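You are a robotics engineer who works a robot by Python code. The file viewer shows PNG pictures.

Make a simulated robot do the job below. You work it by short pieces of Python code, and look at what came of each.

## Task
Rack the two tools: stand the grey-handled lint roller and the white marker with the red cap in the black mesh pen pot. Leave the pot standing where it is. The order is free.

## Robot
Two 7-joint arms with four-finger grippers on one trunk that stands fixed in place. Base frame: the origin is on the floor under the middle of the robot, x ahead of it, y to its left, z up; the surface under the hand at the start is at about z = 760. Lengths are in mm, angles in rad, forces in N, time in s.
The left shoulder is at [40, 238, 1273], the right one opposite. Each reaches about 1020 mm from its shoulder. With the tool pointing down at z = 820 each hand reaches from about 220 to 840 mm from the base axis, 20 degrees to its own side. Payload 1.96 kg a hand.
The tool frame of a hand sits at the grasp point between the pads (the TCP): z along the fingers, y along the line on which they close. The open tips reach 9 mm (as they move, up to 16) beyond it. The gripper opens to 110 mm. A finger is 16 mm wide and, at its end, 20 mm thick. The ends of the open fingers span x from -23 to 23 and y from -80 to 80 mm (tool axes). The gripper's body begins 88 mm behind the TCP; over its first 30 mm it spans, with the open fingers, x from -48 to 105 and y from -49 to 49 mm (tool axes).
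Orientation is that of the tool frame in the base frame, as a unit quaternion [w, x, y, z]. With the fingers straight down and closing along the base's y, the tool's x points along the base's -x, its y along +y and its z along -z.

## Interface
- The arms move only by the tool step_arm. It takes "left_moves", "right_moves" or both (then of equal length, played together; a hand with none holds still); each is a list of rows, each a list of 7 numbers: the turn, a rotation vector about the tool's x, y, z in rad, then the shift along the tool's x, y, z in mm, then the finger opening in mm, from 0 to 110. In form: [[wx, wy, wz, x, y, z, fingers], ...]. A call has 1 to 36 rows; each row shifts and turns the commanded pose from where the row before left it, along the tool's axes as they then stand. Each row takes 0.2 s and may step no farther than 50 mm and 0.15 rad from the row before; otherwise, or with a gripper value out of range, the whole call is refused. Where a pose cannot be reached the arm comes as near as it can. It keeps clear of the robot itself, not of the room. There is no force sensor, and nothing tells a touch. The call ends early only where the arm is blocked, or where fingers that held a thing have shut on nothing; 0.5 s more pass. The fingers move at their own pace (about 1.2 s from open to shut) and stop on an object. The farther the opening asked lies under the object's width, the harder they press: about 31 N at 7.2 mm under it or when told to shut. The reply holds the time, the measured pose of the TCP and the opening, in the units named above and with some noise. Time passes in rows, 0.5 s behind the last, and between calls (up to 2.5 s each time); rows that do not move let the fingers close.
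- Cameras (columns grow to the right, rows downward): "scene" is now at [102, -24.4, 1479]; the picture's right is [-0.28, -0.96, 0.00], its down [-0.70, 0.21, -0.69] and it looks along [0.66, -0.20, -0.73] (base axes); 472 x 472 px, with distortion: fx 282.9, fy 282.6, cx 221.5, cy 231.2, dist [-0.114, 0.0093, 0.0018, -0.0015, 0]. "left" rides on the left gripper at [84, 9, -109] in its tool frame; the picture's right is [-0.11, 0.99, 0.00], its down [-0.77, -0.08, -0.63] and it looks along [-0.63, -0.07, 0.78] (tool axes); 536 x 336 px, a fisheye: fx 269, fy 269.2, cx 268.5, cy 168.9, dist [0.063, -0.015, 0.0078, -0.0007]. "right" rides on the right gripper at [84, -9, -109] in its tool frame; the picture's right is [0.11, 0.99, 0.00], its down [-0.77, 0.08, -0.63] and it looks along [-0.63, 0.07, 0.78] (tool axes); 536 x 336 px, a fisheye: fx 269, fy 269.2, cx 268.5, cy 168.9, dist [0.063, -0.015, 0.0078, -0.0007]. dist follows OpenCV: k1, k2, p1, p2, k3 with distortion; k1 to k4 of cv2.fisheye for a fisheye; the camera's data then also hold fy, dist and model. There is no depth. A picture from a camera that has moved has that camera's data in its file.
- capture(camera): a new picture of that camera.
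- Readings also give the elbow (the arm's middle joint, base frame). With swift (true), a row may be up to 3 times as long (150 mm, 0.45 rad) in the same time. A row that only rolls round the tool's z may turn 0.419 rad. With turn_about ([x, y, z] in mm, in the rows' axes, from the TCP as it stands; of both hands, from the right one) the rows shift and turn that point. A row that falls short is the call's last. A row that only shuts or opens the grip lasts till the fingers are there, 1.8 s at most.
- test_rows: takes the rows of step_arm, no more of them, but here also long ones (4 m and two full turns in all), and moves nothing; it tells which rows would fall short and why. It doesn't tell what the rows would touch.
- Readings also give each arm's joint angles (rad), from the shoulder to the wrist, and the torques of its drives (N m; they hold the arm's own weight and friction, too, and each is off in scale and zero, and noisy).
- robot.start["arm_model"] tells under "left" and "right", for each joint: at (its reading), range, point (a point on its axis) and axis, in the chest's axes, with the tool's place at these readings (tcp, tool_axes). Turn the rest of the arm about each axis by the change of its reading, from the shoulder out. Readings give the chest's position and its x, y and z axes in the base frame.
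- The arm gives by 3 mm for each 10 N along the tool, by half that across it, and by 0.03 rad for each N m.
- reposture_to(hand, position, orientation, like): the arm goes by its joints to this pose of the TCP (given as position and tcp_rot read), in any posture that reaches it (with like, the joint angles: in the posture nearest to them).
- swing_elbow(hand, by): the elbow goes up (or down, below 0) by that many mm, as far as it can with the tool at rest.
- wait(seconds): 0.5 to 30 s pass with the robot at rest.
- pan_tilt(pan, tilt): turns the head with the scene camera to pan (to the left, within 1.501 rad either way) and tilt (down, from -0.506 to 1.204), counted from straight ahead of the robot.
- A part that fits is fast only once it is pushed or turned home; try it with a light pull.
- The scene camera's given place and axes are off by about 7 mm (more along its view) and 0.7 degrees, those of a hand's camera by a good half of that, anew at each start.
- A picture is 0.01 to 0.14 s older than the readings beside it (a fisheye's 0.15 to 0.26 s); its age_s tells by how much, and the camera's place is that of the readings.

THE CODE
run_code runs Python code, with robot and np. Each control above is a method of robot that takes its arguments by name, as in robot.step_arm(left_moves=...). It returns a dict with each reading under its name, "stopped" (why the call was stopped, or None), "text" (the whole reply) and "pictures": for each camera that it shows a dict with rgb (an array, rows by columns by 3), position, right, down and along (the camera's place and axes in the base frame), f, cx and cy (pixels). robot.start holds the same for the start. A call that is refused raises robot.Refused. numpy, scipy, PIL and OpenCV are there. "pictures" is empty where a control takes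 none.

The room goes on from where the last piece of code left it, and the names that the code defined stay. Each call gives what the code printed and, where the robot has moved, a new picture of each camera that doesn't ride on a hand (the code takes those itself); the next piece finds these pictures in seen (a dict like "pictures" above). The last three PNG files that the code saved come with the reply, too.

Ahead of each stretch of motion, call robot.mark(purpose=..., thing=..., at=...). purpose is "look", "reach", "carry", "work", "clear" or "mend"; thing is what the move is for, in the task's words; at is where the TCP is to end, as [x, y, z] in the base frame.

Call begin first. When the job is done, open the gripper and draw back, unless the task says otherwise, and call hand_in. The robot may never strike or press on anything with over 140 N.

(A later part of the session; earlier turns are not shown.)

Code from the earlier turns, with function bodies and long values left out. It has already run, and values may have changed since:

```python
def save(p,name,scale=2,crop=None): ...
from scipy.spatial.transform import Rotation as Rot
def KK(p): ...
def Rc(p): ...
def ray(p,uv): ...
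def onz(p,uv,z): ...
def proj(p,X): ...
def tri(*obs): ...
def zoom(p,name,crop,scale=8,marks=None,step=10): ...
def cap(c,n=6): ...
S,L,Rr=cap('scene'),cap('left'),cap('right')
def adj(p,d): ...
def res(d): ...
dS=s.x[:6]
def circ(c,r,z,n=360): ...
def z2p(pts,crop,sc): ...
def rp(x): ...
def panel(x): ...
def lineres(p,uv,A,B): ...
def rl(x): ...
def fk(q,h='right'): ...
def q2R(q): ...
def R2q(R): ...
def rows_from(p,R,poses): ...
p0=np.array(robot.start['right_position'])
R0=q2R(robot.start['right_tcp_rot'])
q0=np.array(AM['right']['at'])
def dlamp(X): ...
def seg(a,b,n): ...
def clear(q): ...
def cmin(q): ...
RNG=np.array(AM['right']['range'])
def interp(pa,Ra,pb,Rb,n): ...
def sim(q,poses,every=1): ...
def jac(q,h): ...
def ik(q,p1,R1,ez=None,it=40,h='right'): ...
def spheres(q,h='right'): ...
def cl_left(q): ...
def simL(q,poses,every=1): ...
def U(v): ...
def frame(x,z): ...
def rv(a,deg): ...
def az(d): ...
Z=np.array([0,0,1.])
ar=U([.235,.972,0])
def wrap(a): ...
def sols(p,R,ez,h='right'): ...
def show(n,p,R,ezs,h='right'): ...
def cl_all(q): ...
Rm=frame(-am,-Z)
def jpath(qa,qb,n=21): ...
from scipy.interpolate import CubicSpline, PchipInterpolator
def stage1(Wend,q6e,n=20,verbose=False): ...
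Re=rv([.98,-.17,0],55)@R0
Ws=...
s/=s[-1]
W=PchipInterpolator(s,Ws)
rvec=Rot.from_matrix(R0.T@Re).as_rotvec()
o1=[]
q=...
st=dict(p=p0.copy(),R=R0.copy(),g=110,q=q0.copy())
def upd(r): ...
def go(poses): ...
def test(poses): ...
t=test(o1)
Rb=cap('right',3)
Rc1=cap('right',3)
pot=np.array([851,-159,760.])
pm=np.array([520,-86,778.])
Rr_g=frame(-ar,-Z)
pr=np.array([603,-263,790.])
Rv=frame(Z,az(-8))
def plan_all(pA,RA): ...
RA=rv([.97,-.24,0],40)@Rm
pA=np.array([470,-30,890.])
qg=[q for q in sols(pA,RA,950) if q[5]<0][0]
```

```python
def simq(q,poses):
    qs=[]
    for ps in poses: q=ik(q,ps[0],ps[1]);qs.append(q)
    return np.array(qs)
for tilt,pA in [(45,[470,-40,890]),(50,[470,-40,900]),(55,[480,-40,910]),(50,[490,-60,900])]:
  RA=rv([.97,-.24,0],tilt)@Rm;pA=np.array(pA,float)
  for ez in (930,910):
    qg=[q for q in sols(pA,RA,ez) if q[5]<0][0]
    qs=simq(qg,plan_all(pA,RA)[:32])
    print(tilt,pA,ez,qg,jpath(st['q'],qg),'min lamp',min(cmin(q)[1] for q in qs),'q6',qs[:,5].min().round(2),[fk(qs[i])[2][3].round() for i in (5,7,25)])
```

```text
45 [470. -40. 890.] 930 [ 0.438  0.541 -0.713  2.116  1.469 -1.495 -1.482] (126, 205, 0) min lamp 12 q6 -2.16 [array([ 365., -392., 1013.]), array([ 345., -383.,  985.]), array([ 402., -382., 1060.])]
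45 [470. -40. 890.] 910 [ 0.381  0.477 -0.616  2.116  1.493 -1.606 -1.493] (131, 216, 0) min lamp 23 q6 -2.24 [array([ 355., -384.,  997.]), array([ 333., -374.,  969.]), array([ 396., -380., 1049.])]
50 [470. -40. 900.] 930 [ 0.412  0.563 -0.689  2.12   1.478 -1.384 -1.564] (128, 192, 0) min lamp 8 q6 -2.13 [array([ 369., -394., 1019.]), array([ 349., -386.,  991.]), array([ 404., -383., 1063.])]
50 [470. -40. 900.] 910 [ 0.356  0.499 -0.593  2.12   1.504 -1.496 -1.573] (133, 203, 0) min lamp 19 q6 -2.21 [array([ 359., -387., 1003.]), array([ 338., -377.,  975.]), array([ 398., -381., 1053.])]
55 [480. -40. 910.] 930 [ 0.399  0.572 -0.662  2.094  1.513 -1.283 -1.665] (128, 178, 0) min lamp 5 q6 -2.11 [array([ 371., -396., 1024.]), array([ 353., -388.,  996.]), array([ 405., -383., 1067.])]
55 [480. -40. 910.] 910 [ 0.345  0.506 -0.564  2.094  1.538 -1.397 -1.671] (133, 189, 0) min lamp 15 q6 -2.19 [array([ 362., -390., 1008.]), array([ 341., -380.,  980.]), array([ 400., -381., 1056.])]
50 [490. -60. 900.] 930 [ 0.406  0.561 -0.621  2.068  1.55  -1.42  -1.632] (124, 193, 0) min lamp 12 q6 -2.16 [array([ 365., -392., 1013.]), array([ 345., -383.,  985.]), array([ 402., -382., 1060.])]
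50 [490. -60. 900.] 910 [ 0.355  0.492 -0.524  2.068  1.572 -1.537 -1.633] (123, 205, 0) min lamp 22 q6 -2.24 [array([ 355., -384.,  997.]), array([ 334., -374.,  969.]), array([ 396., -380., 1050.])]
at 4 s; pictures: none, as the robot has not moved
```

```python
def repo(p,R,q):
    r=robot.reposture_to(hand='right',position=[float(v) for v in p],orientation=[float(v) for v in R2q(R)],like=[float(v) for v in q])
    st.update(p=np.array(p,float),R=R);upd(r);print(' wanted',q);return r
RA=rv([.97,-.24,0],55)@Rm;pA=np.array([480,-40,910.]);qg=[q for q in sols(pA,RA,912) if q[5]<0][0]
print([cl_all(st['q']+(qg-st['q'])*s) for s in np.linspace(0,1,7)])
try:
    r=repo(pA,RA,qg);print(r['text'])
except robot.Refused as e: print('refused',e)
```

```text
[[('fore', 143), (('fing', 'fing'), 302), ('body', 161)], [('fore', 136), (('fing', 'cam'), 235), ('body', 197)], [('fore0', 132), (('fing', 'cam'), 187), ('fore0', 173)], [('fore0', 134), (('fing', 'cam'), 169), ('fore0', 150)], [('cam', 137), (('fing', 'fing'), 138), ('fore0', 128)], [('fore', 147), (('fing', 'fing'), 116), ('fore0', 107)], [('wrist', 151), (('fing', 'fing'), 155), ('fore0', 87)]]
stopped None t 10.6 pos [480.5 -39.5 910.3] err [0.5 0.5 0.3] [-0.001 -0.    -0.004] grip 60.8
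 q [ 0.375  0.548 -0.623  2.094  1.522 -1.325 -1.67 ] elbow [206.4, -453.3, 923.8] [('fore', 148), (('fing', 'fing'), 155), ('fore0', 97)] tau [17.96, 4.5, 8.55, 9.14, 0.35, 1.31, -0.16]
 wanted [ 0.35   0.513 -0.574  2.094  1.535 -1.385 -1.67 ]
time: 10.6
left_position: [697.8, 125.6, 996.5]
left_tcp_rot: [0.0, 0.122, 0.993, 0.001]
left_grip_width: 110.1
left_joint angles: [1.346, 0.37, -1.286, 1.299, 2.033, -2.107, 1.358]
left_joint torques: [35.44, 1.77, 8.02, 6.46, 0.01, 0.56, 0.32]
left_elbow: [456.5, 367.8, 1187.2]
right_position: [480.5, -39.5, 910.3]
right_tcp_rot: [-0.458, 0.881, -0.107, 0.056]
right_grip_width: 60.8
right_joint angles: [0.375, 0.548, -0.623, 2.094, 1.522, -1.325, -1.67]
right_joint torques: [17.96, 4.5, 8.55, 9.14, 0.35, 1.31, -0.16]
right_elbow: [206.4, -453.3, 923.8]
chest position: [0.7, -0.6, 1274.0]
chest axes: [[1.0, 0.0, 0.0001], [0.0, 1.0, 0.0], [-0.0001, 0.0, 1.0]]
head pan, tilt: [-0.288, 0.815]
at 11 s; pictures: scene
```

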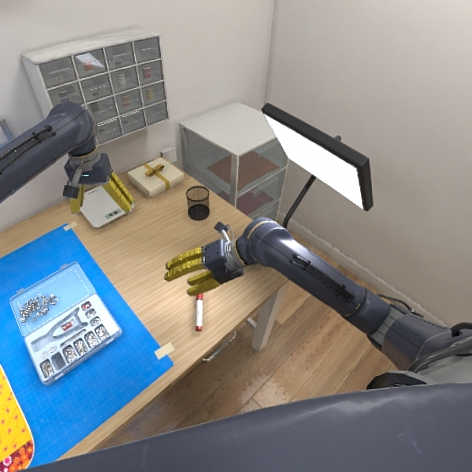

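```python
def ease(n):
    u=np.arange(1,n+1)/n;return .5*u+.5*(3*u**2-2*u**3)
def line(pb,Rb_,n,g=None,pa=None,Ra=None,ga=None):
    pa=st['p'] if pa is None else pa;Ra=st['R'] if Ra is None else Ra;ga=st['g'] if ga is None else ga;g=ga if g is None else g
    w=Rot.from_matrix(Ra.T@Rb_).as_rotvec()
    return [(pa+(np.array(pb)-pa)*s,Ra@Rot.from_rotvec(w*s).as_matrix(),ga+(g-ga)*s) for s in ease(n)]
def check(poses):
    qs=simq(st['q'],poses);c=[cl_all(q) for q in qs]
    print('min clear',[min((x[i] for x in c),key=lambda t:t[1]) for i in range(3)],'limit margin',np.minimum(qs-RNG[:,0],RNG[:,1]-qs).min().round(2),'elbow end',fk(qs[-1])[2][3].round())
    t=test(poses);print(t);return t.startswith('every') and min(x[0][1] for x in c)>25
ps=line([520,-85,815],Rm,10,g=46)
if check(ps):
    robot.mark(purpose='reach',thing='white marker with the red cap',at=[520,-85,778])
    go(ps);M1=cap('right',4);save(M1,'r.png')
```

```text
min clear [('elbow', 54), (('body', 'fing'), 143), ('fore0', 104)] limit margin 0.42 elbow end [ 364. -391. 1011.]
every row is in reach
stopped None t 13.0 pos [520.4 -83.5 815.1] err [0.4 1.5 0.1] [ 0.002 -0.002  0.001] grip 47.6
 q [ 0.864  0.421 -1.199  1.772  1.682 -2.124 -0.984] elbow [363.5, -392.4, 1009.1] [('elbow', 54), (('body', 'fing'), 143), ('body', 133)] tau [25.42, 0.39, 11.1, 7.58, -0.17, 0.27, -0.1]
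at 13 s; pictures: scene, r.png
```

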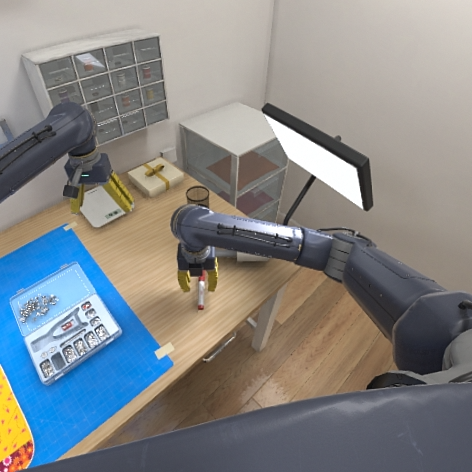

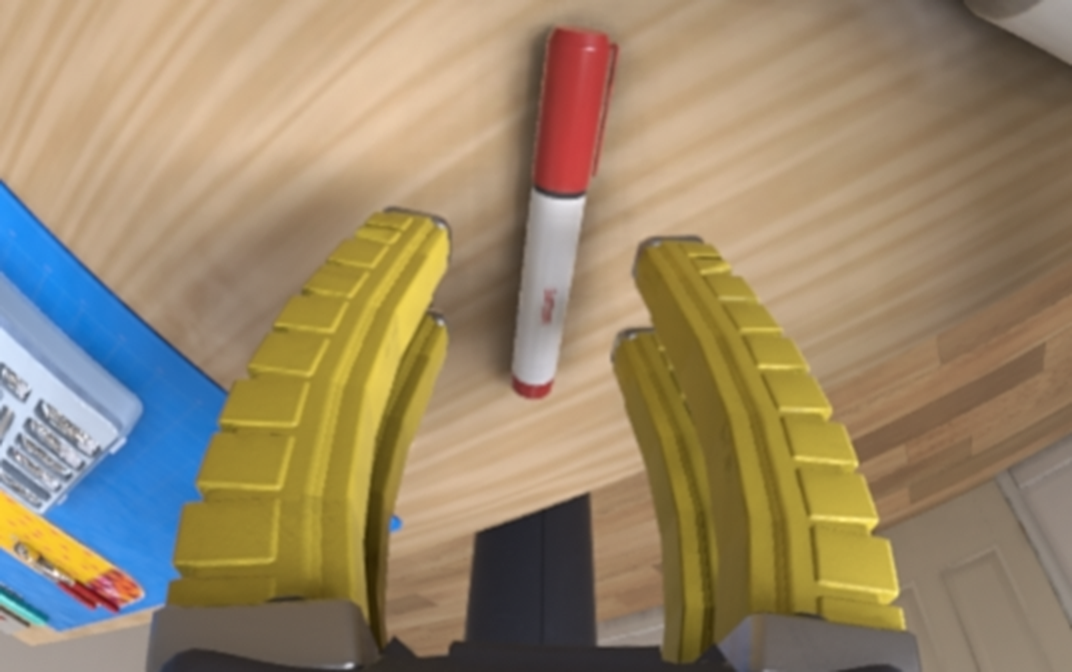

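```python
zoom(M1,'r.png',(230,5,330,210),5)
for z in (766,769,772):
    print(z)
    for n,a,b in [('cap',(272.5,25),(305,28.5)),('joint',(266.3,92),(293.5,95)),('tail',(256,185),(277,188))]:
        A,B=onz(M1,a,z),onz(M1,b,z);print(' ',n,(A+B)/2,np.linalg.norm(A-B))
print('joint top',tri((M1,(279.5,97.5)),(Rr,(393,51.5))),tri((M1,(279.5,97.5)),(Rb,(325,83.5))))
print('cap end',tri((M1,(290,17)),(L,(73,11.5)),(Rr,(385,77.5))))
print('print',tri((M1,(274,152.5)),(Rr,(401.7,28))),tri((M1,(274,152.5)),(Rb,(331.5,61))))
print('tail top',onz(M1,(266,199),777),'cap bottom',onz(M1,(290,13.5),762))
```

```text
766
  cap [ 576.484 -103.16   766.   ] 18.403345483840074
  joint [535.794 -93.094 766.   ] 17.252827356743342
  tail [458.657 -73.216 766.   ] 17.114600236953482
769
  cap [ 576.997 -103.024  769.   ] 18.054135892116346
  joint [537.079 -93.149 769.   ] 16.92544922853187
  tail [461.405 -73.648 769.   ] 16.789845014240907
772
  cap [ 577.51  -102.888  772.   ] 17.704926300392618
  joint [538.363 -93.204 772.   ] 16.598071100320436
  tail [464.153 -74.08  772.   ] 16.465089791528314
joint top (array([507.477, -77.597, 730.372]), [16.6, 16.6]) (array([511.529, -75.552, 736.854]), [18.0, 18.0])
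cap end (array([551.151, -94.946, 756.584]), [30.9, 17.9, 15.1])
print (array([461.476, -67.199, 738.152]), [15.7, 15.7]) (array([464.591, -64.659, 742.224]), [18.2, 18.2])
tail top [455.686 -72.44  777.   ] cap bottom [ 583.35  -104.876  762.   ]
at 13 s; pictures: r.png
```

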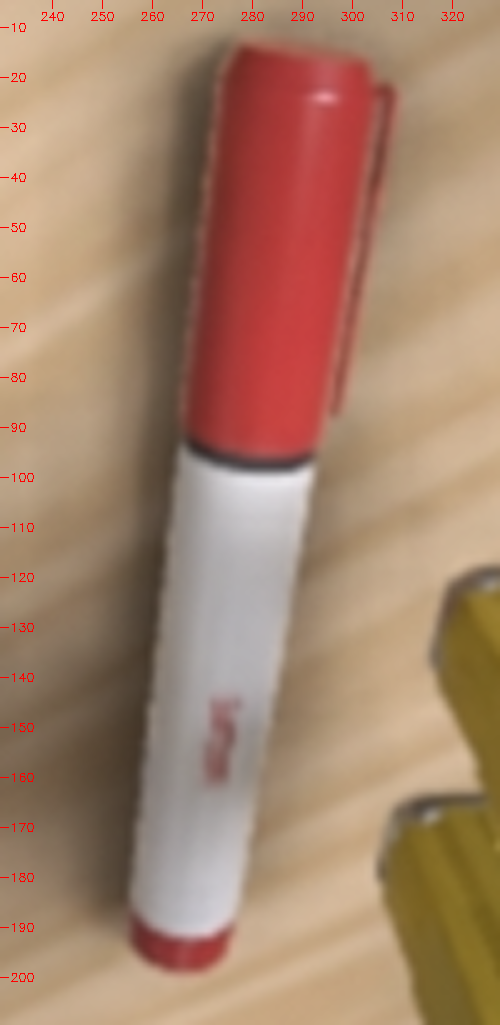

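```python
S3=adj(cap('scene',3),dS);L3=cap('left',3);M2=cap('right',3)
print('diff',np.abs(M2['rgb'].astype(int)-M1['rgb']).mean())
zoom(S3,'s.png',(150,170,300,345),6);save(L3,'l.png');save(M2,'r.png')
```

```text
diff 4.283174899312959
at 13 s; pictures: s.png, l.png, r.png
```

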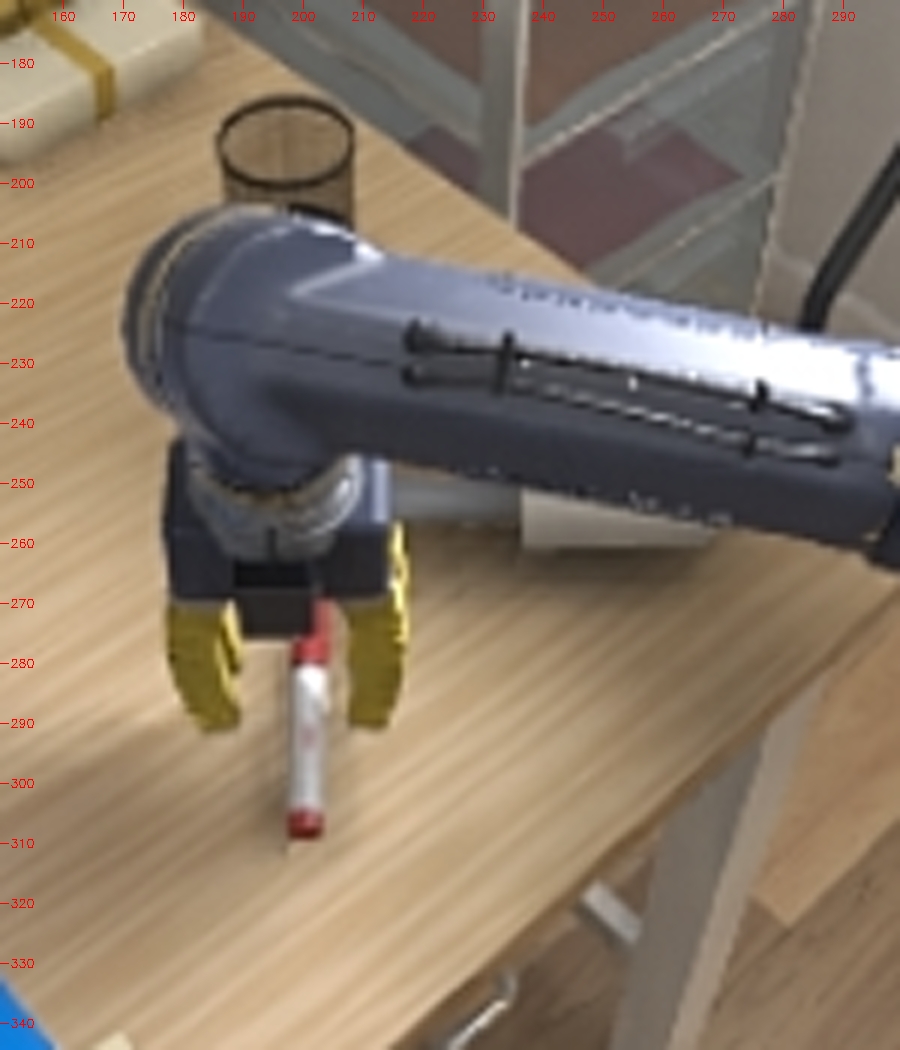

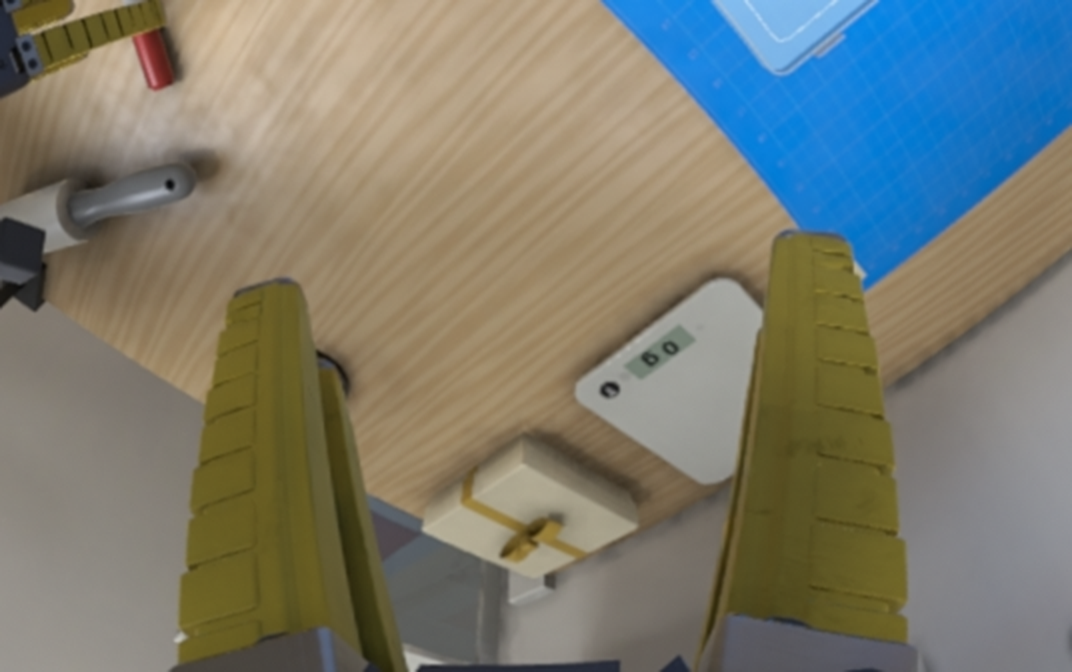

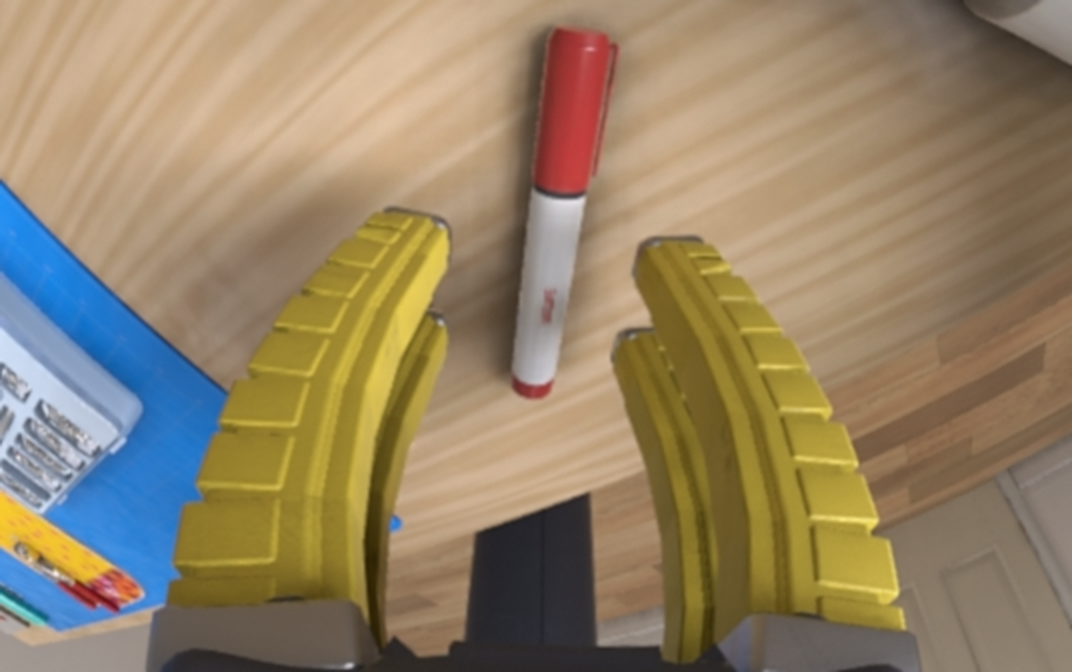

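```python
zoom(L3,'l.png',(0,0,120,125),8)
print(tri((M2,(290,19)),(L3,(80.3,42.5))))
print(onz(L3,(80.3,42.5),769),onz(M2,(290,19),769))
print('joint',tri((M2,(279.5,97.5)),(S3,(201,280))),'tailj',tri((M2,(266.3,192)),(S3,(200.4,304.3))))
for n,uv in [('a',(224,118)),('b',(222,162)),('c',(317.5,133)),('d',(306.5,176))]:
    o,d=ray(M2,uv);o=st['mR'].T@(o-st['mp']);d=st['mR'].T@d
    print(n,[ (o+d*(z-o[2])/d[2]).round(1) for z in (8,12,16)])
```

```text
(array([ 578.991, -104.292,  767.649]), [2.0, 2.0])
[ 577.169 -103.531  769.   ] [ 581.178 -104.144  769.   ]
joint (array([543.099, -95.412, 789.238]), [2.4, 2.4]) tailj (array([470.287, -76.776, 784.768]), [1.8, 1.8])
a [array([ 18.9, -23.8,   8. ]), array([ 16.7, -24.3,  12. ]), array([ 14.5, -24.8,  16. ])]
b [array([ -8.7, -24.7,   8. ]), array([-11.9, -25.3,  12. ]), array([-15. , -25.8,  16. ])]
c [array([15.2, 23.9,  8. ]), array([12.9, 25. , 12. ]), array([10.6, 26.1, 16. ])]
d [array([-13.8,  23.7,   8. ]), array([-17.1,  24.8,  12. ]), array([-20.5,  25.9,  16. ])]
at 13 s; pictures: l.png
```

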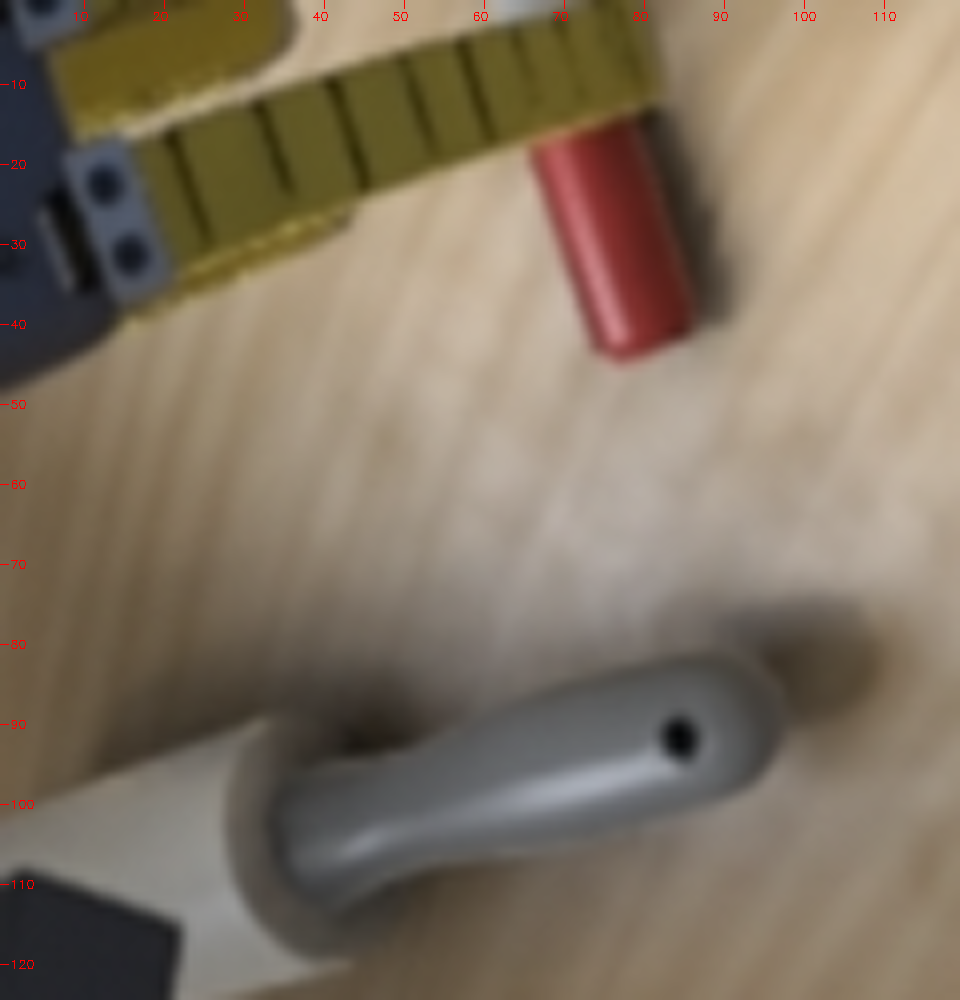

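```python
am=U([-115.6,29.4,0]);Rm=frame(-am,-Z);pm=np.array([567.2,-101.0,775.8])
ps=line(pm,Rm,5,g=40)
if check(ps):
    robot.mark(purpose='reach',thing='white marker with the red cap',at=pm.tolist())
    go(ps+[(pm,Rm,40),(pm,Rm,0)]);M3=cap('right',3);save(M3,'r.png');L4=cap('left',3);zoom(L4,'l.png',(0,0,120,125),8)
```

```text
min clear [('elbow', 57), (('wrist', 'fing'), 129), ('body', 94)] limit margin 0.75 elbow end [ 359. -376.  997.]
every row is in reach
stopped stopped in row 7 (right hand): the held thing left the tool; the commanded pose is now the measured one t 15.7 pos [ 566.4 -101.6  774.2] err [-0.8 -0.6 -1.6] [ 0.     0.    -0.002] grip 16.2
 q [ 0.827  0.387 -1.14   1.567  1.56  -2.016 -1.223] elbow [361.8, -378.7, 997.3] [('elbow', 73), (('wrist', 'fing'), 129), ('body', 92)] tau [26.37, -0.58, 10.7, 7.5, -0.13, 0.29, -0.13]
time: 15.7
left_position: [697.8, 125.6, 996.4]
left_tcp_rot: [0.0, 0.122, 0.993, 0.001]
left_grip_width: 110.1
left_joint angles: [1.346, 0.37, -1.286, 1.299, 2.033, -2.107, 1.358]
left_joint torques: [34.63, 1.7, 8.56, 6.43, 0.02, 0.49, 0.2]
left_elbow: [455.8, 369.1, 1184.5]
right_position: [566.4, -101.6, 774.2]
right_tcp_rot: [0.0, 0.992, -0.123, 0.0]
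right_grip_width: 16.2
right_joint angles: [0.827, 0.387, -1.14, 1.567, 1.56, -2.016, -1.223]
right_joint torques: [26.37, -0.58, 10.7, 7.5, -0.13, 0.29, -0.13]
right_elbow: [361.8, -378.7, 997.3]
right joints allow a turn about the tool's z of: [4.189, -1.745]
chest position: [0.8, -0.6, 1274.0]
chest axes: [[1.0, 0.0, 0.0], [0.0, 1.0, 0.0], [0.0, 0.0, 1.0]]
head pan, tilt: [-0.288, 0.815]
stopped in row 7 (right hand): the held thing left the tool; the commanded pose is now the measured one
at 16 s; pictures: scene, r.png, l.png
```

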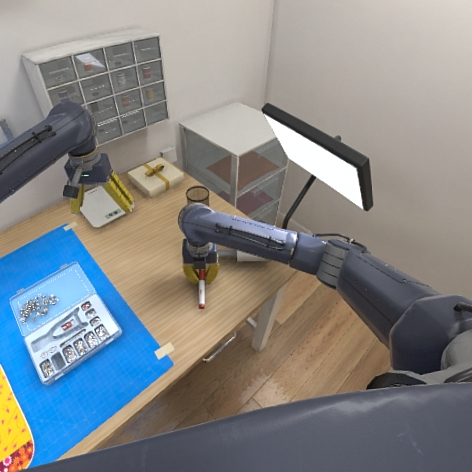

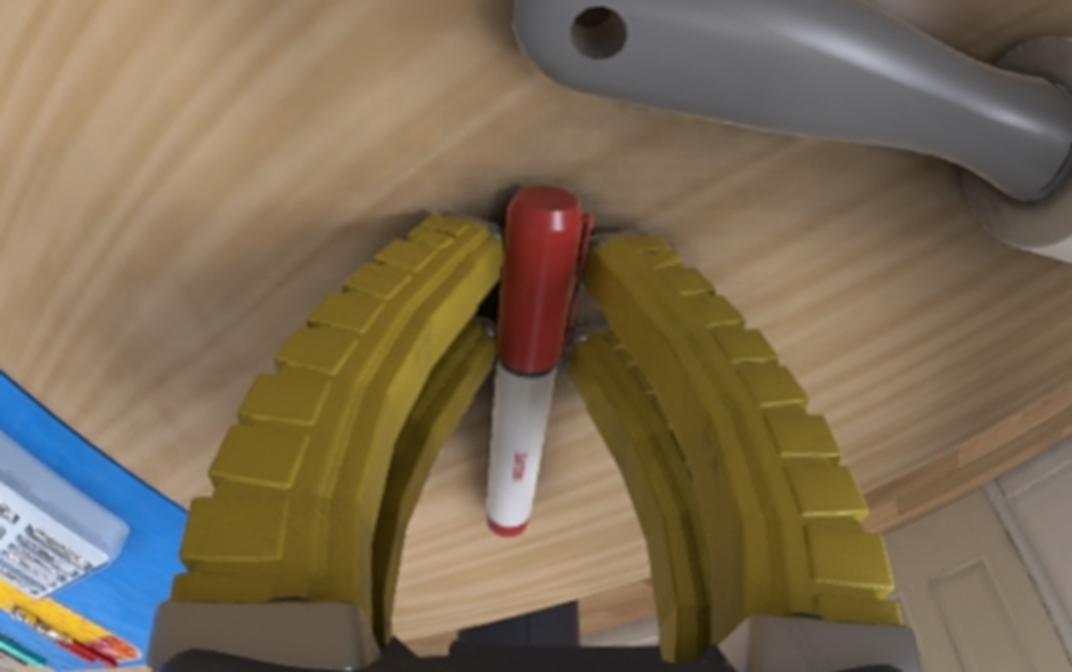

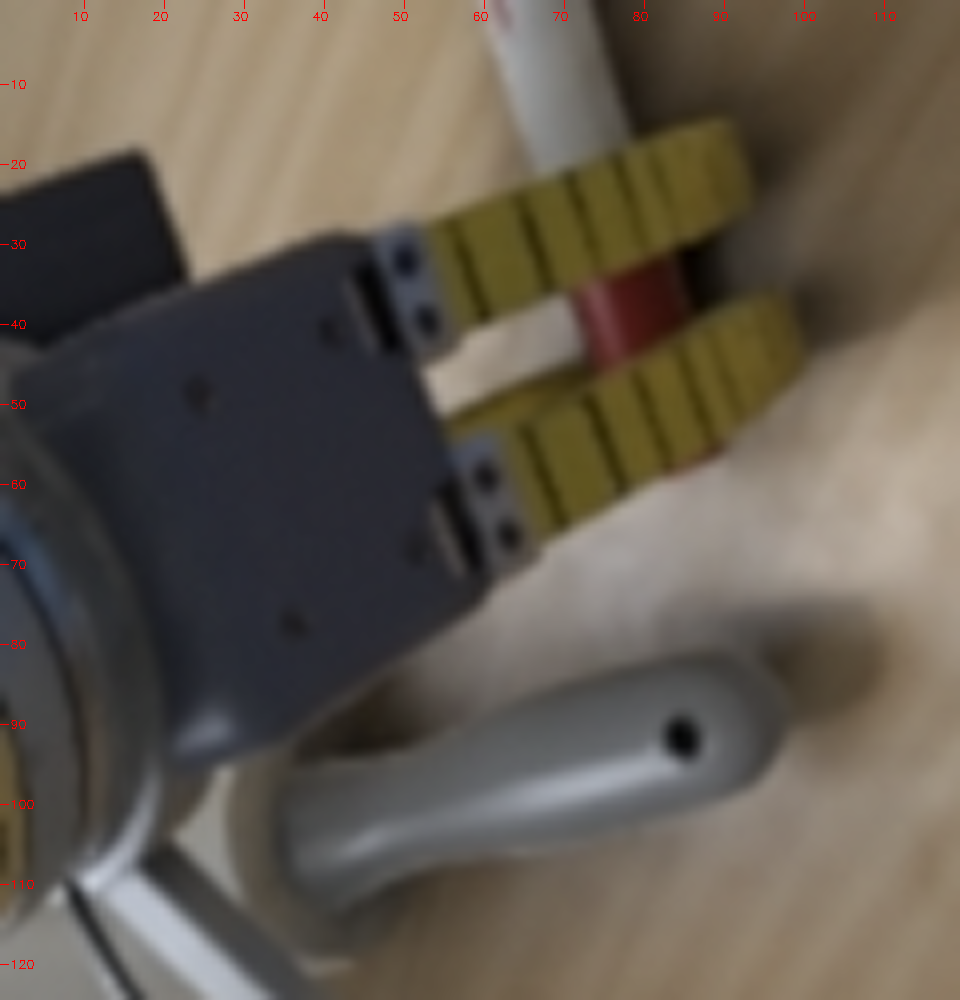

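```python
st['p']=st['mp'].copy();st['R']=st['mR'].copy()
M4=cap('right',3);L4=cap('left',3);S4=adj(cap('scene',3),dS)
zoom(M4,'r.png',(200,80,340,280),5);zoom(L4,'l.png',(0,0,120,125),8);zoom(S4,'s.png',(170,240,240,320),10)
```

```text
at 16 s; pictures: r.png, l.png, s.png
```

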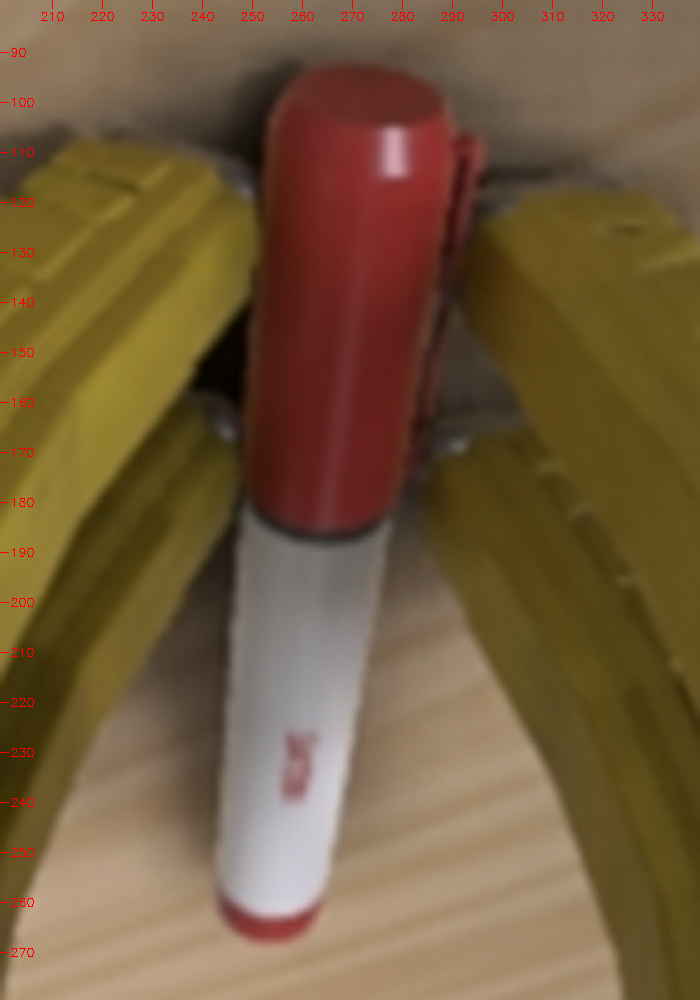

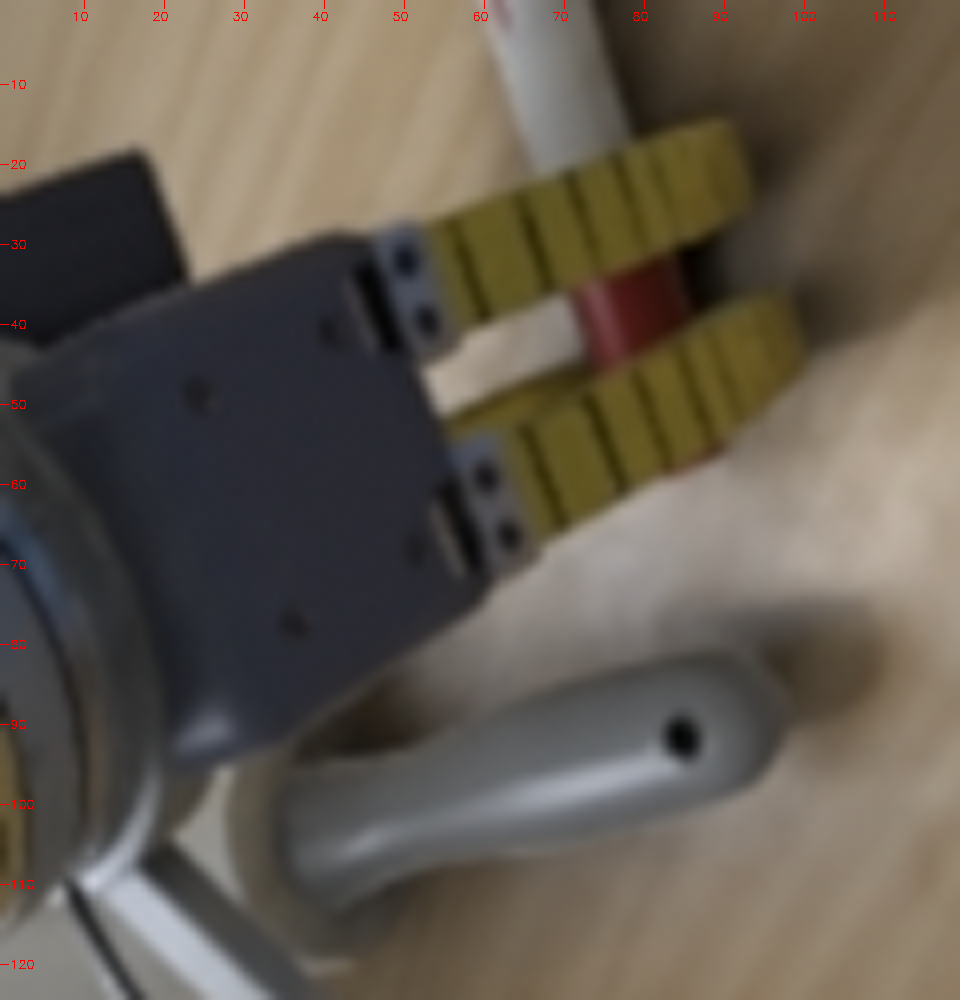

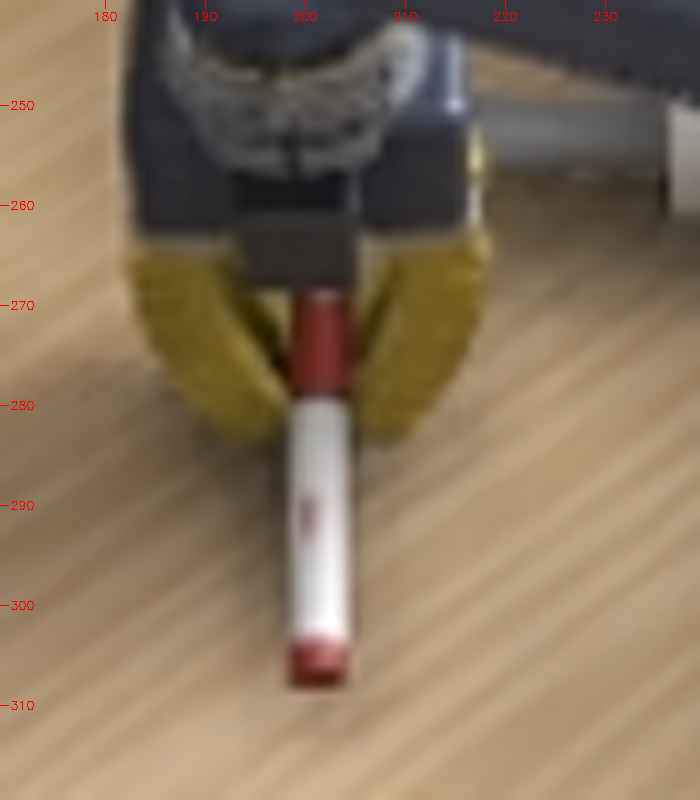

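```python
def tl(X): return st['mR'].T@(X-st['mp'])
for z in (766,769,772,776):
    print(z)
    for n,a,b in [('cap',(253,109),(289.5,112.5)),('joint',(248.3,176),(279,179)),('tail',(243,255),(265.2,257))]:
        A,B=onz(M4,a,z),onz(M4,b,z);print(' ',n,(A+B)/2,tl((A+B)/2),np.linalg.norm(A-B))
    print('  end',tl(onz(M4,(273.5,98.5),z)),'tail top',tl(onz(M4,(253.3,268),z+6)))
print('joint',tri((M4,(264,187)),(S4,(201.5,279.2))),'tailj',tri((M4,(253.5,263)),(S4,(201.3,303.2))),'print',tri((M4,(259.5,233)),(S4,(200.3,290.8)),(L4,(62.5,-1))))
print('end',tri((M4,(273.5,98.5)),(L4,(85,57))))
print('hole',tri((M4,(299.5,16)),(L4,(84.7,91.7))))
```

```text
766
  cap [ 589.828 -106.859  766.   ] [24.003 -0.622  8.2  ] 17.878655013284735
  joint [547.978 -96.766 766.   ] [-19.045  -0.188   8.2  ] 17.962111728752397
  tail [466.932 -76.576 766.   ] [-102.567    0.026    8.2  ] 17.851796578437597
  end [30.559 -0.326  8.2  ] tail top [-111.342    0.142    2.2  ]
769
  cap [ 591.326 -107.036  769.   ] [25.498 -0.817  5.2  ] 17.424497815656846
  joint [550.539 -97.199 769.   ] [-16.456  -0.394   5.2  ] 17.50583454681964
  tail [471.552 -77.521 769.   ] [-97.856  -0.185   5.2  ] 17.398321644184314
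  end [31.888 -0.529  5.2  ] tail top [-106.144   -0.084   -0.8  ]
772
  cap [ 592.824 -107.212  772.   ] [26.994 -1.012  2.2  ] 16.970340618028967
  joint [553.1   -97.632 772.   ] [-13.867  -0.6     2.2  ] 17.04955736488691
  tail [476.172 -78.467 772.   ] [-93.146  -0.396   2.2  ] 16.944846709931046
  end [33.217 -0.731  2.2  ] tail top [-100.946   -0.31    -3.8  ]
776
  cap [ 594.821 -107.447  776.   ] [28.988 -1.271 -1.8  ] 16.36479768785843
  joint [556.515 -98.209 776.   ] [-10.414  -0.874  -1.8  ] 16.441187788976595
  tail [482.332 -79.728 776.   ] [-86.864  -0.678  -1.8  ] 16.340213464259982
  end [34.989 -1.001 -1.8  ] tail top [-94.015  -0.611  -7.8  ]
joint (array([552.159, -99.382, 778.975]), [1.6, 1.6]) tailj (array([476.463, -80.293, 778.519]), [2.0, 2.0]) print (array([514.516, -88.267, 778.713]), [1.2, 0.5, 1.5])
end (array([ 598.015, -108.887,  770.061]), [0.1, 0.1])
hole (array([ 637.703, -121.494,  796.223]), [0.9, 0.9])
at 16 s; pictures: none, as the robot has not moved
```

```python
def bez(pts,n):
    from math import comb
    pts=np.array(pts,float);k=len(pts)-1
    return [sum(comb(k,i)*s**i*(1-s)**(k-i)*pts[i] for i in range(k+1)) for s in ease(n)]
def curve(pts,Ra,Rb_,n,ga,gb,r0=0.,r1=1.):
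    w=Rot.from_matrix(Ra.T@Rb_).as_rotvec();out=[]
    for p,u in zip(bez(pts,n),np.arange(1,n+1)/n):
        v=np.clip((u-r0)/(r1-r0),0,1);v=.5*v+.5*(3*v*v-2*v**3)
        out.append((p,Ra@Rot.from_rotvec(w*v).as_matrix(),ga+(gb-ga)*u))
    return out
for a in (-8,-15,-22,-30):
    Rv=frame(Z,az(a));ph=pot+Z*222+az(a)*8
    ps=curve([st['p'],st['p']+Z*120,ph-az(a)*120+Z*10,ph],st['R'],Rv,20,0,0,.1)
    print(a);check(ps)
```

```text
-8
min clear [('elbow', 2), (('fing', 'fing'), 103), ('body', 102)] limit margin 0.67 elbow end [ 404. -375. 1059.]
every row is in reach
-15
min clear [('elbow', 1), (('fing', 'fing'), 98), ('body', 102)] limit margin 0.69 elbow end [ 420. -353. 1074.]
every row is in reach
-22
min clear [('elbow', 9), (('wrist', 'fing'), 76), ('body', 102)] limit margin 0.68 elbow end [ 432. -326. 1085.]
every row is in reach
-30
min clear [('elbow', 20), (('wrist', 'fing'), 45), ('body', 102)] limit margin 0.6 elbow end [ 443. -292. 1096.]
every row is in reach
at 16 s; pictures: scene
```

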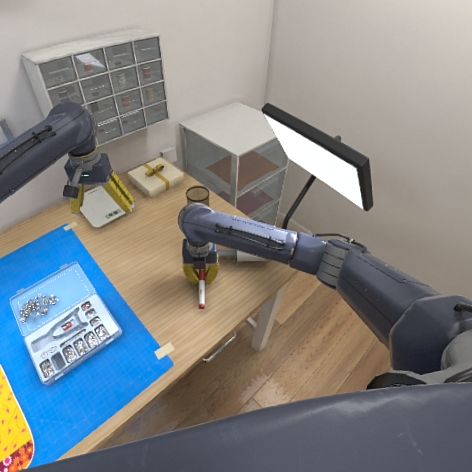

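```python
AZ=-15;fw=az(AZ);lf=az(AZ+90)
Rv=frame(Z,fw);Rh=rv(fw,8)@Rv
tailT=np.array([-104,0,5.])
ph=pot+Z*120+fw*8+lf*8-Rh@tailT
pl=st['p']+[22,-5,62];Rl=rv(lf,-15)@st['R']
ps=curve([st['p'],st['p']+Z*35,pl],st['R'],Rl,5,0,0,.3)
ok=check(ps);ql=simq(st['q'],ps)[-1]
print([round((p+R@tailT)[2]) for p,R,g in ps])
qh=[q for q in sols(ph,Rh,995) if q[5]<0][0];print(ph,qh,jpath(ql,qh))
for s in np.linspace(0,1,11):
    q=ql+(qh-ql)*s;p,R,_,_=fk(q);t=p+R@tailT;print(p.round(),t.round(),round(np.linalg.norm(t[:2]-pot[:2])),cl_all(q))
if ok:
    robot.mark(purpose='carry',thing='white marker with the red cap',at=[858,-167,888])
    go(ps);M5=cap('right',3);save(M5,'r.png')
```

```text
min clear [('elbow', 47), (('body', 'fing'), 124), ('body', 103)] limit margin 0.75 elbow end [ 369. -393. 1018.]
every row is in reach
[780, 792, 799, 802, 804]
[ 852.222 -166.03   982.988] [ 0.835  0.281 -1.027  1.281 -0.392 -1.235 -1.125] (47, 41, 0)
[ 588. -107.  836.] [492. -82. 804.] 367 [('elbow', 47), (('body', 'fing'), 124), ('body', 144)]
[ 628. -112.  840.] [539. -80. 796.] 322 [('elbow', 51), (('body', 'fing'), 117), ('body', 139)]
[ 666. -119.  847.] [586. -82. 791.] 276 [('elbow', 56), (('body', 'fing'), 116), ('body', 136)]
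[ 701. -128.  857.] [632. -88. 791.] 231 [('elbow', 60), (('body', 'fing'), 114), ('body', 134)]
[ 734. -138.  871.] [676. -96. 795.] 186 [('elbow', 65), (('body', 'fing'), 112), ('body', 134)]
[ 763. -147.  887.] [ 717. -106.  804.] 144 [('elbow', 70), (('body', 'fing'), 112), ('body', 137)]
[ 789. -156.  906.] [ 754. -117.  815.] 106 [('elbow', 75), (('wrist', 'fing'), 112), ('body', 140)]
[ 810. -163.  926.] [ 787. -128.  830.] 71 [('elbow', 81), (('wrist', 'fing'), 109), ('body', 145)]
[ 828. -167.  946.] [ 816. -139.  846.] 40 [('elbow', 86), (('wrist', 'fing'), 108), ('body', 151)]
[ 842. -168.  965.] [ 841. -147.  863.] 16 [('elbow', 91), (('wrist', 'fing'), 108), ('body', 157)]
[ 852. -166.  983.] [ 861. -153.  880.] 11 [('elbow', 97), (('wrist', 'fing'), 110), ('body', 163)]
stopped None t 17.1 pos [ 588.2 -106.6  837.3] err [-0.2  0.   1.1] [-0.004 -0.     0.001] grip 16.2
 q [ 0.89   0.428 -1.187  1.763  1.421 -2.082 -1.061] elbow [369.1, -394.6, 1020.0] [('elbow', 44), (('body', 'fing'), 124), ('body', 145)] tau [26.43, 0.67, 10.99, 6.99, -0.44, 0.19, -0.11]
at 17 s; pictures: scene, r.png
```

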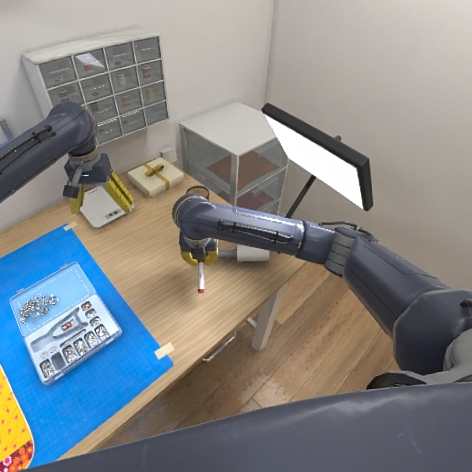

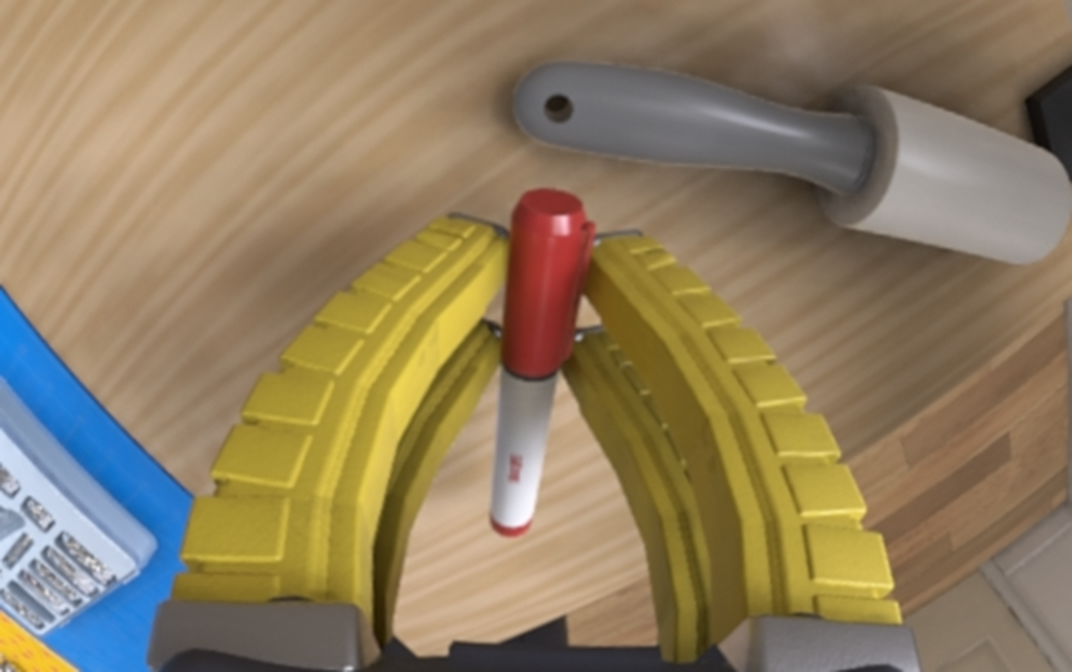

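```python
hand=np.linspace([638,-124,789],[612,-225,789],12)
def dpot(X):
    X=np.atleast_2d(X);r=np.linalg.norm(X[:,:2]-pot[:2],axis=1);return np.hypot(np.maximum(0,np.abs(r-39)-2),np.maximum(0,X[:,2]-856))
ph=pot+Z*130-fw*45+lf*8-Rh@tailT
qh=[q for q in sols(ph,Rh,985) if q[5]<0][0];print(ph,qh,jpath(st['q'],qh));worst=1e9
for s in np.linspace(0,1,16):
    q=st['q']+(qh-st['q'])*s;p,R,_,_=fk(q);mk=np.linspace(p+R@tailT,p+R@[32,0,5],14)
    a=np.linalg.norm(mk[:,None]-hand[None],axis=2).min()-24;b=dpot(mk).min()-9;worst=min(worst,a,b)
    print(p.round(),mk[0].round(),round(a),round(b),cl_all(q))
if worst>18:
    repo(ph,Rh,qh);H1=cap('right',4);save(H1,'r.png');L5=cap('left',3);save(L5,'l.png')
```

```text
[ 801.028 -152.312  992.988] [ 0.796  0.333 -1.072  1.49  -0.299 -1.417 -1.12 ] (44, 44, 0)
[ 588. -106.  837.] [492. -82. 805.] 32 186 [('elbow', 44), (('body', 'fing'), 124), ('body', 145)]
[ 610. -110.  839.] [518. -82. 799.] 29 164 [('elbow', 47), (('body', 'fing'), 120), ('body', 142)]
[ 632. -113.  843.] [544. -83. 795.] 25 143 [('elbow', 50), (('body', 'fing'), 117), ('body', 139)]
[ 652. -118.  848.] [571. -85. 792.] 19 123 [('elbow', 53), (('body', 'fing'), 116), ('body', 138)]
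[ 672. -122.  855.] [597. -88. 792.] 12 105 [('elbow', 57), (('body', 'fing'), 115), ('body', 137)]
[ 691. -127.  863.] [622. -91. 793.] 7 89 [('elbow', 60), (('body', 'fing'), 114), ('body', 137)]
[ 709. -132.  872.] [647. -96. 796.] 6 77 [('elbow', 64), (('body', 'fing'), 114), ('body', 138)]
[ 725. -137.  883.] [ 671. -101.  801.] 18 71 [('elbow', 67), (('body', 'fing'), 113), ('body', 139)]
[ 740. -141.  895.] [ 693. -106.  808.] 37 67 [('elbow', 70), (('body', 'fing'), 112), ('body', 141)]
[ 753. -145.  907.] [ 715. -112.  817.] 58 61 [('elbow', 74), (('body', 'fing'), 110), ('body', 144)]
[ 765. -149.  921.] [ 735. -118.  826.] 80 53 [('elbow', 77), (('body', 'fing'), 110), ('body', 148)]
[ 776. -152.  935.] [ 753. -123.  837.] 101 44 [('elbow', 81), (('body', 'fing'), 110), ('body', 152)]
[ 784. -153.  950.] [ 770. -128.  850.] 121 34 [('elbow', 84), (('body', 'fing'), 109), ('body', 157)]
[ 791. -154.  964.] [ 785. -133.  863.] 140 22 [('elbow', 88), (('body', 'fing'), 110), ('fore0', 161)]
[ 797. -154.  979.] [ 798. -137.  876.] 159 17 [('elbow', 92), (('body', 'fing'), 109), ('fore0', 159)]
[ 801. -152.  993.] [ 810. -140.  890.] 176 25 [('elbow', 95), (('body', 'fing'), 109), ('fore0', 156)]
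at 17 s; pictures: none, as the robot has not moved
```

```python
def mkclear(p,R):
    mk=np.linspace(p+R@tailT,p+R@[32,0,5],14);return round(np.linalg.norm(mk[:,None]-hand[None],axis=2).min()-24),round(dpot(mk).min()-9)
ph=pot+Z*137-fw*45+lf*8-Rh@tailT
qh=[q for q in sols(ph,Rh,985) if q[5]<0][0]
for pitch,pp in [(25,[660,-105,880]),(25,[660,-118,890]),(35,[690,-110,895]),(45,[715,-115,905])]:
    ps=line(np.array(pp,float),rv(lf,-pitch)@st['R'],8);qs=simq(st['q'],ps)
    c=np.array([mkclear(p,R) for p,R,g in ps]+[mkclear(*fk(qs[-1]+(qh-qs[-1])*s)[:2]) for s in np.linspace(0,1,21)])
    print(pitch,pp,min(cmin(q)[1] for q in qs),c.min(0))
ph2=pot+Z*120+fw*8+lf*8-Rh@tailT
ps=curve([st['p'],st['p']+Z*70+fw*60,ph2-fw*110+Z*10,ph2],st['R'],Rh,16,0,0)
for ez in (980,960,945):
    q=ik(st['q'],st['p'],st['R'],ez);qs=simq(q,ps);print(ez,q.round(2),min(cmin(q)[1] for q in qs),fk(qs[-1])[2][3].round(),np.array([mkclear(p,R) for p,R,g in ps]).min(0))
```

```text
25 [660, -105, 880] 44 [20 26]
25 [660, -118, 890] 36 [19 27]
35 [690, -110, 895] 42 [14 27]
45 [715, -115, 905] 42 [ 8 28]
980 [ 0.76  0.37 -1.    1.76  1.39 -2.23 -1.1 ] 33 [ 401. -356. 1044.] [38 16]
960 [ 0.7   0.33 -0.9   1.76  1.37 -2.32 -1.13] 45 [ 396. -353. 1034.] [38 16]
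945 [ 0.66  0.29 -0.82  1.76  1.35 -2.38 -1.15] 54 [ 392. -351. 1027.] [38 16]
at 17 s; pictures: none, as the robot has not moved
```

```python
r=robot.swing_elbow(hand='right',by=-70);upd(r)
ps=curve([st['p'],st['p']+Z*70+fw*60,ph2-fw*110+Z*22,ph2],st['R'],Rh,16,0,0)
print(np.array([mkclear(p,R) for p,R,g in ps]).min(0))
if check(ps):
    go(ps);H1=cap('right',4);save(H1,'r.png');L5=cap('left',3);save(L5,'l.png');S5=adj(cap('scene',3),dS)
```

```text
stopped None t 18.2 pos [ 587.9 -106.9  837. ] err [-0.5 -0.3  0.8] [-0.004 -0.     0.001] grip 16.2
 q [ 0.66   0.293 -0.826  1.763  1.351 -2.375 -1.147] elbow [321.9, -343.7, 949.0] [('elbow', 144), (('body', 'fing'), 125), ('fore0', 121)] tau [25.38, -0.89, 8.77, 9.05, -0.49, 0.1, -0.14]
[38 19]
min clear [('elbow', 52), (('fing', 'fing'), 105), ('fore0', 122)] limit margin 0.51 elbow end [ 392. -351. 1028.]
every row is in reach
stopped None t 21.9 pos [ 851.9 -166.3  983.5] err [-0.322 -0.27   0.512] [-0.001  0.001  0.002] grip 15.8
 q [ 0.934  0.326 -1.225  1.283 -0.262 -1.342 -0.97 ] elbow [390.8, -349.3, 1026.4] [('elbow', 59), (('wrist', 'fing'), 109), ('body', 164)] tau [31.46, -0.24, 10.42, 7.58, -1.27, -0.21, -0.23]
at 22 s; pictures: scene, r.png, l.png
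```

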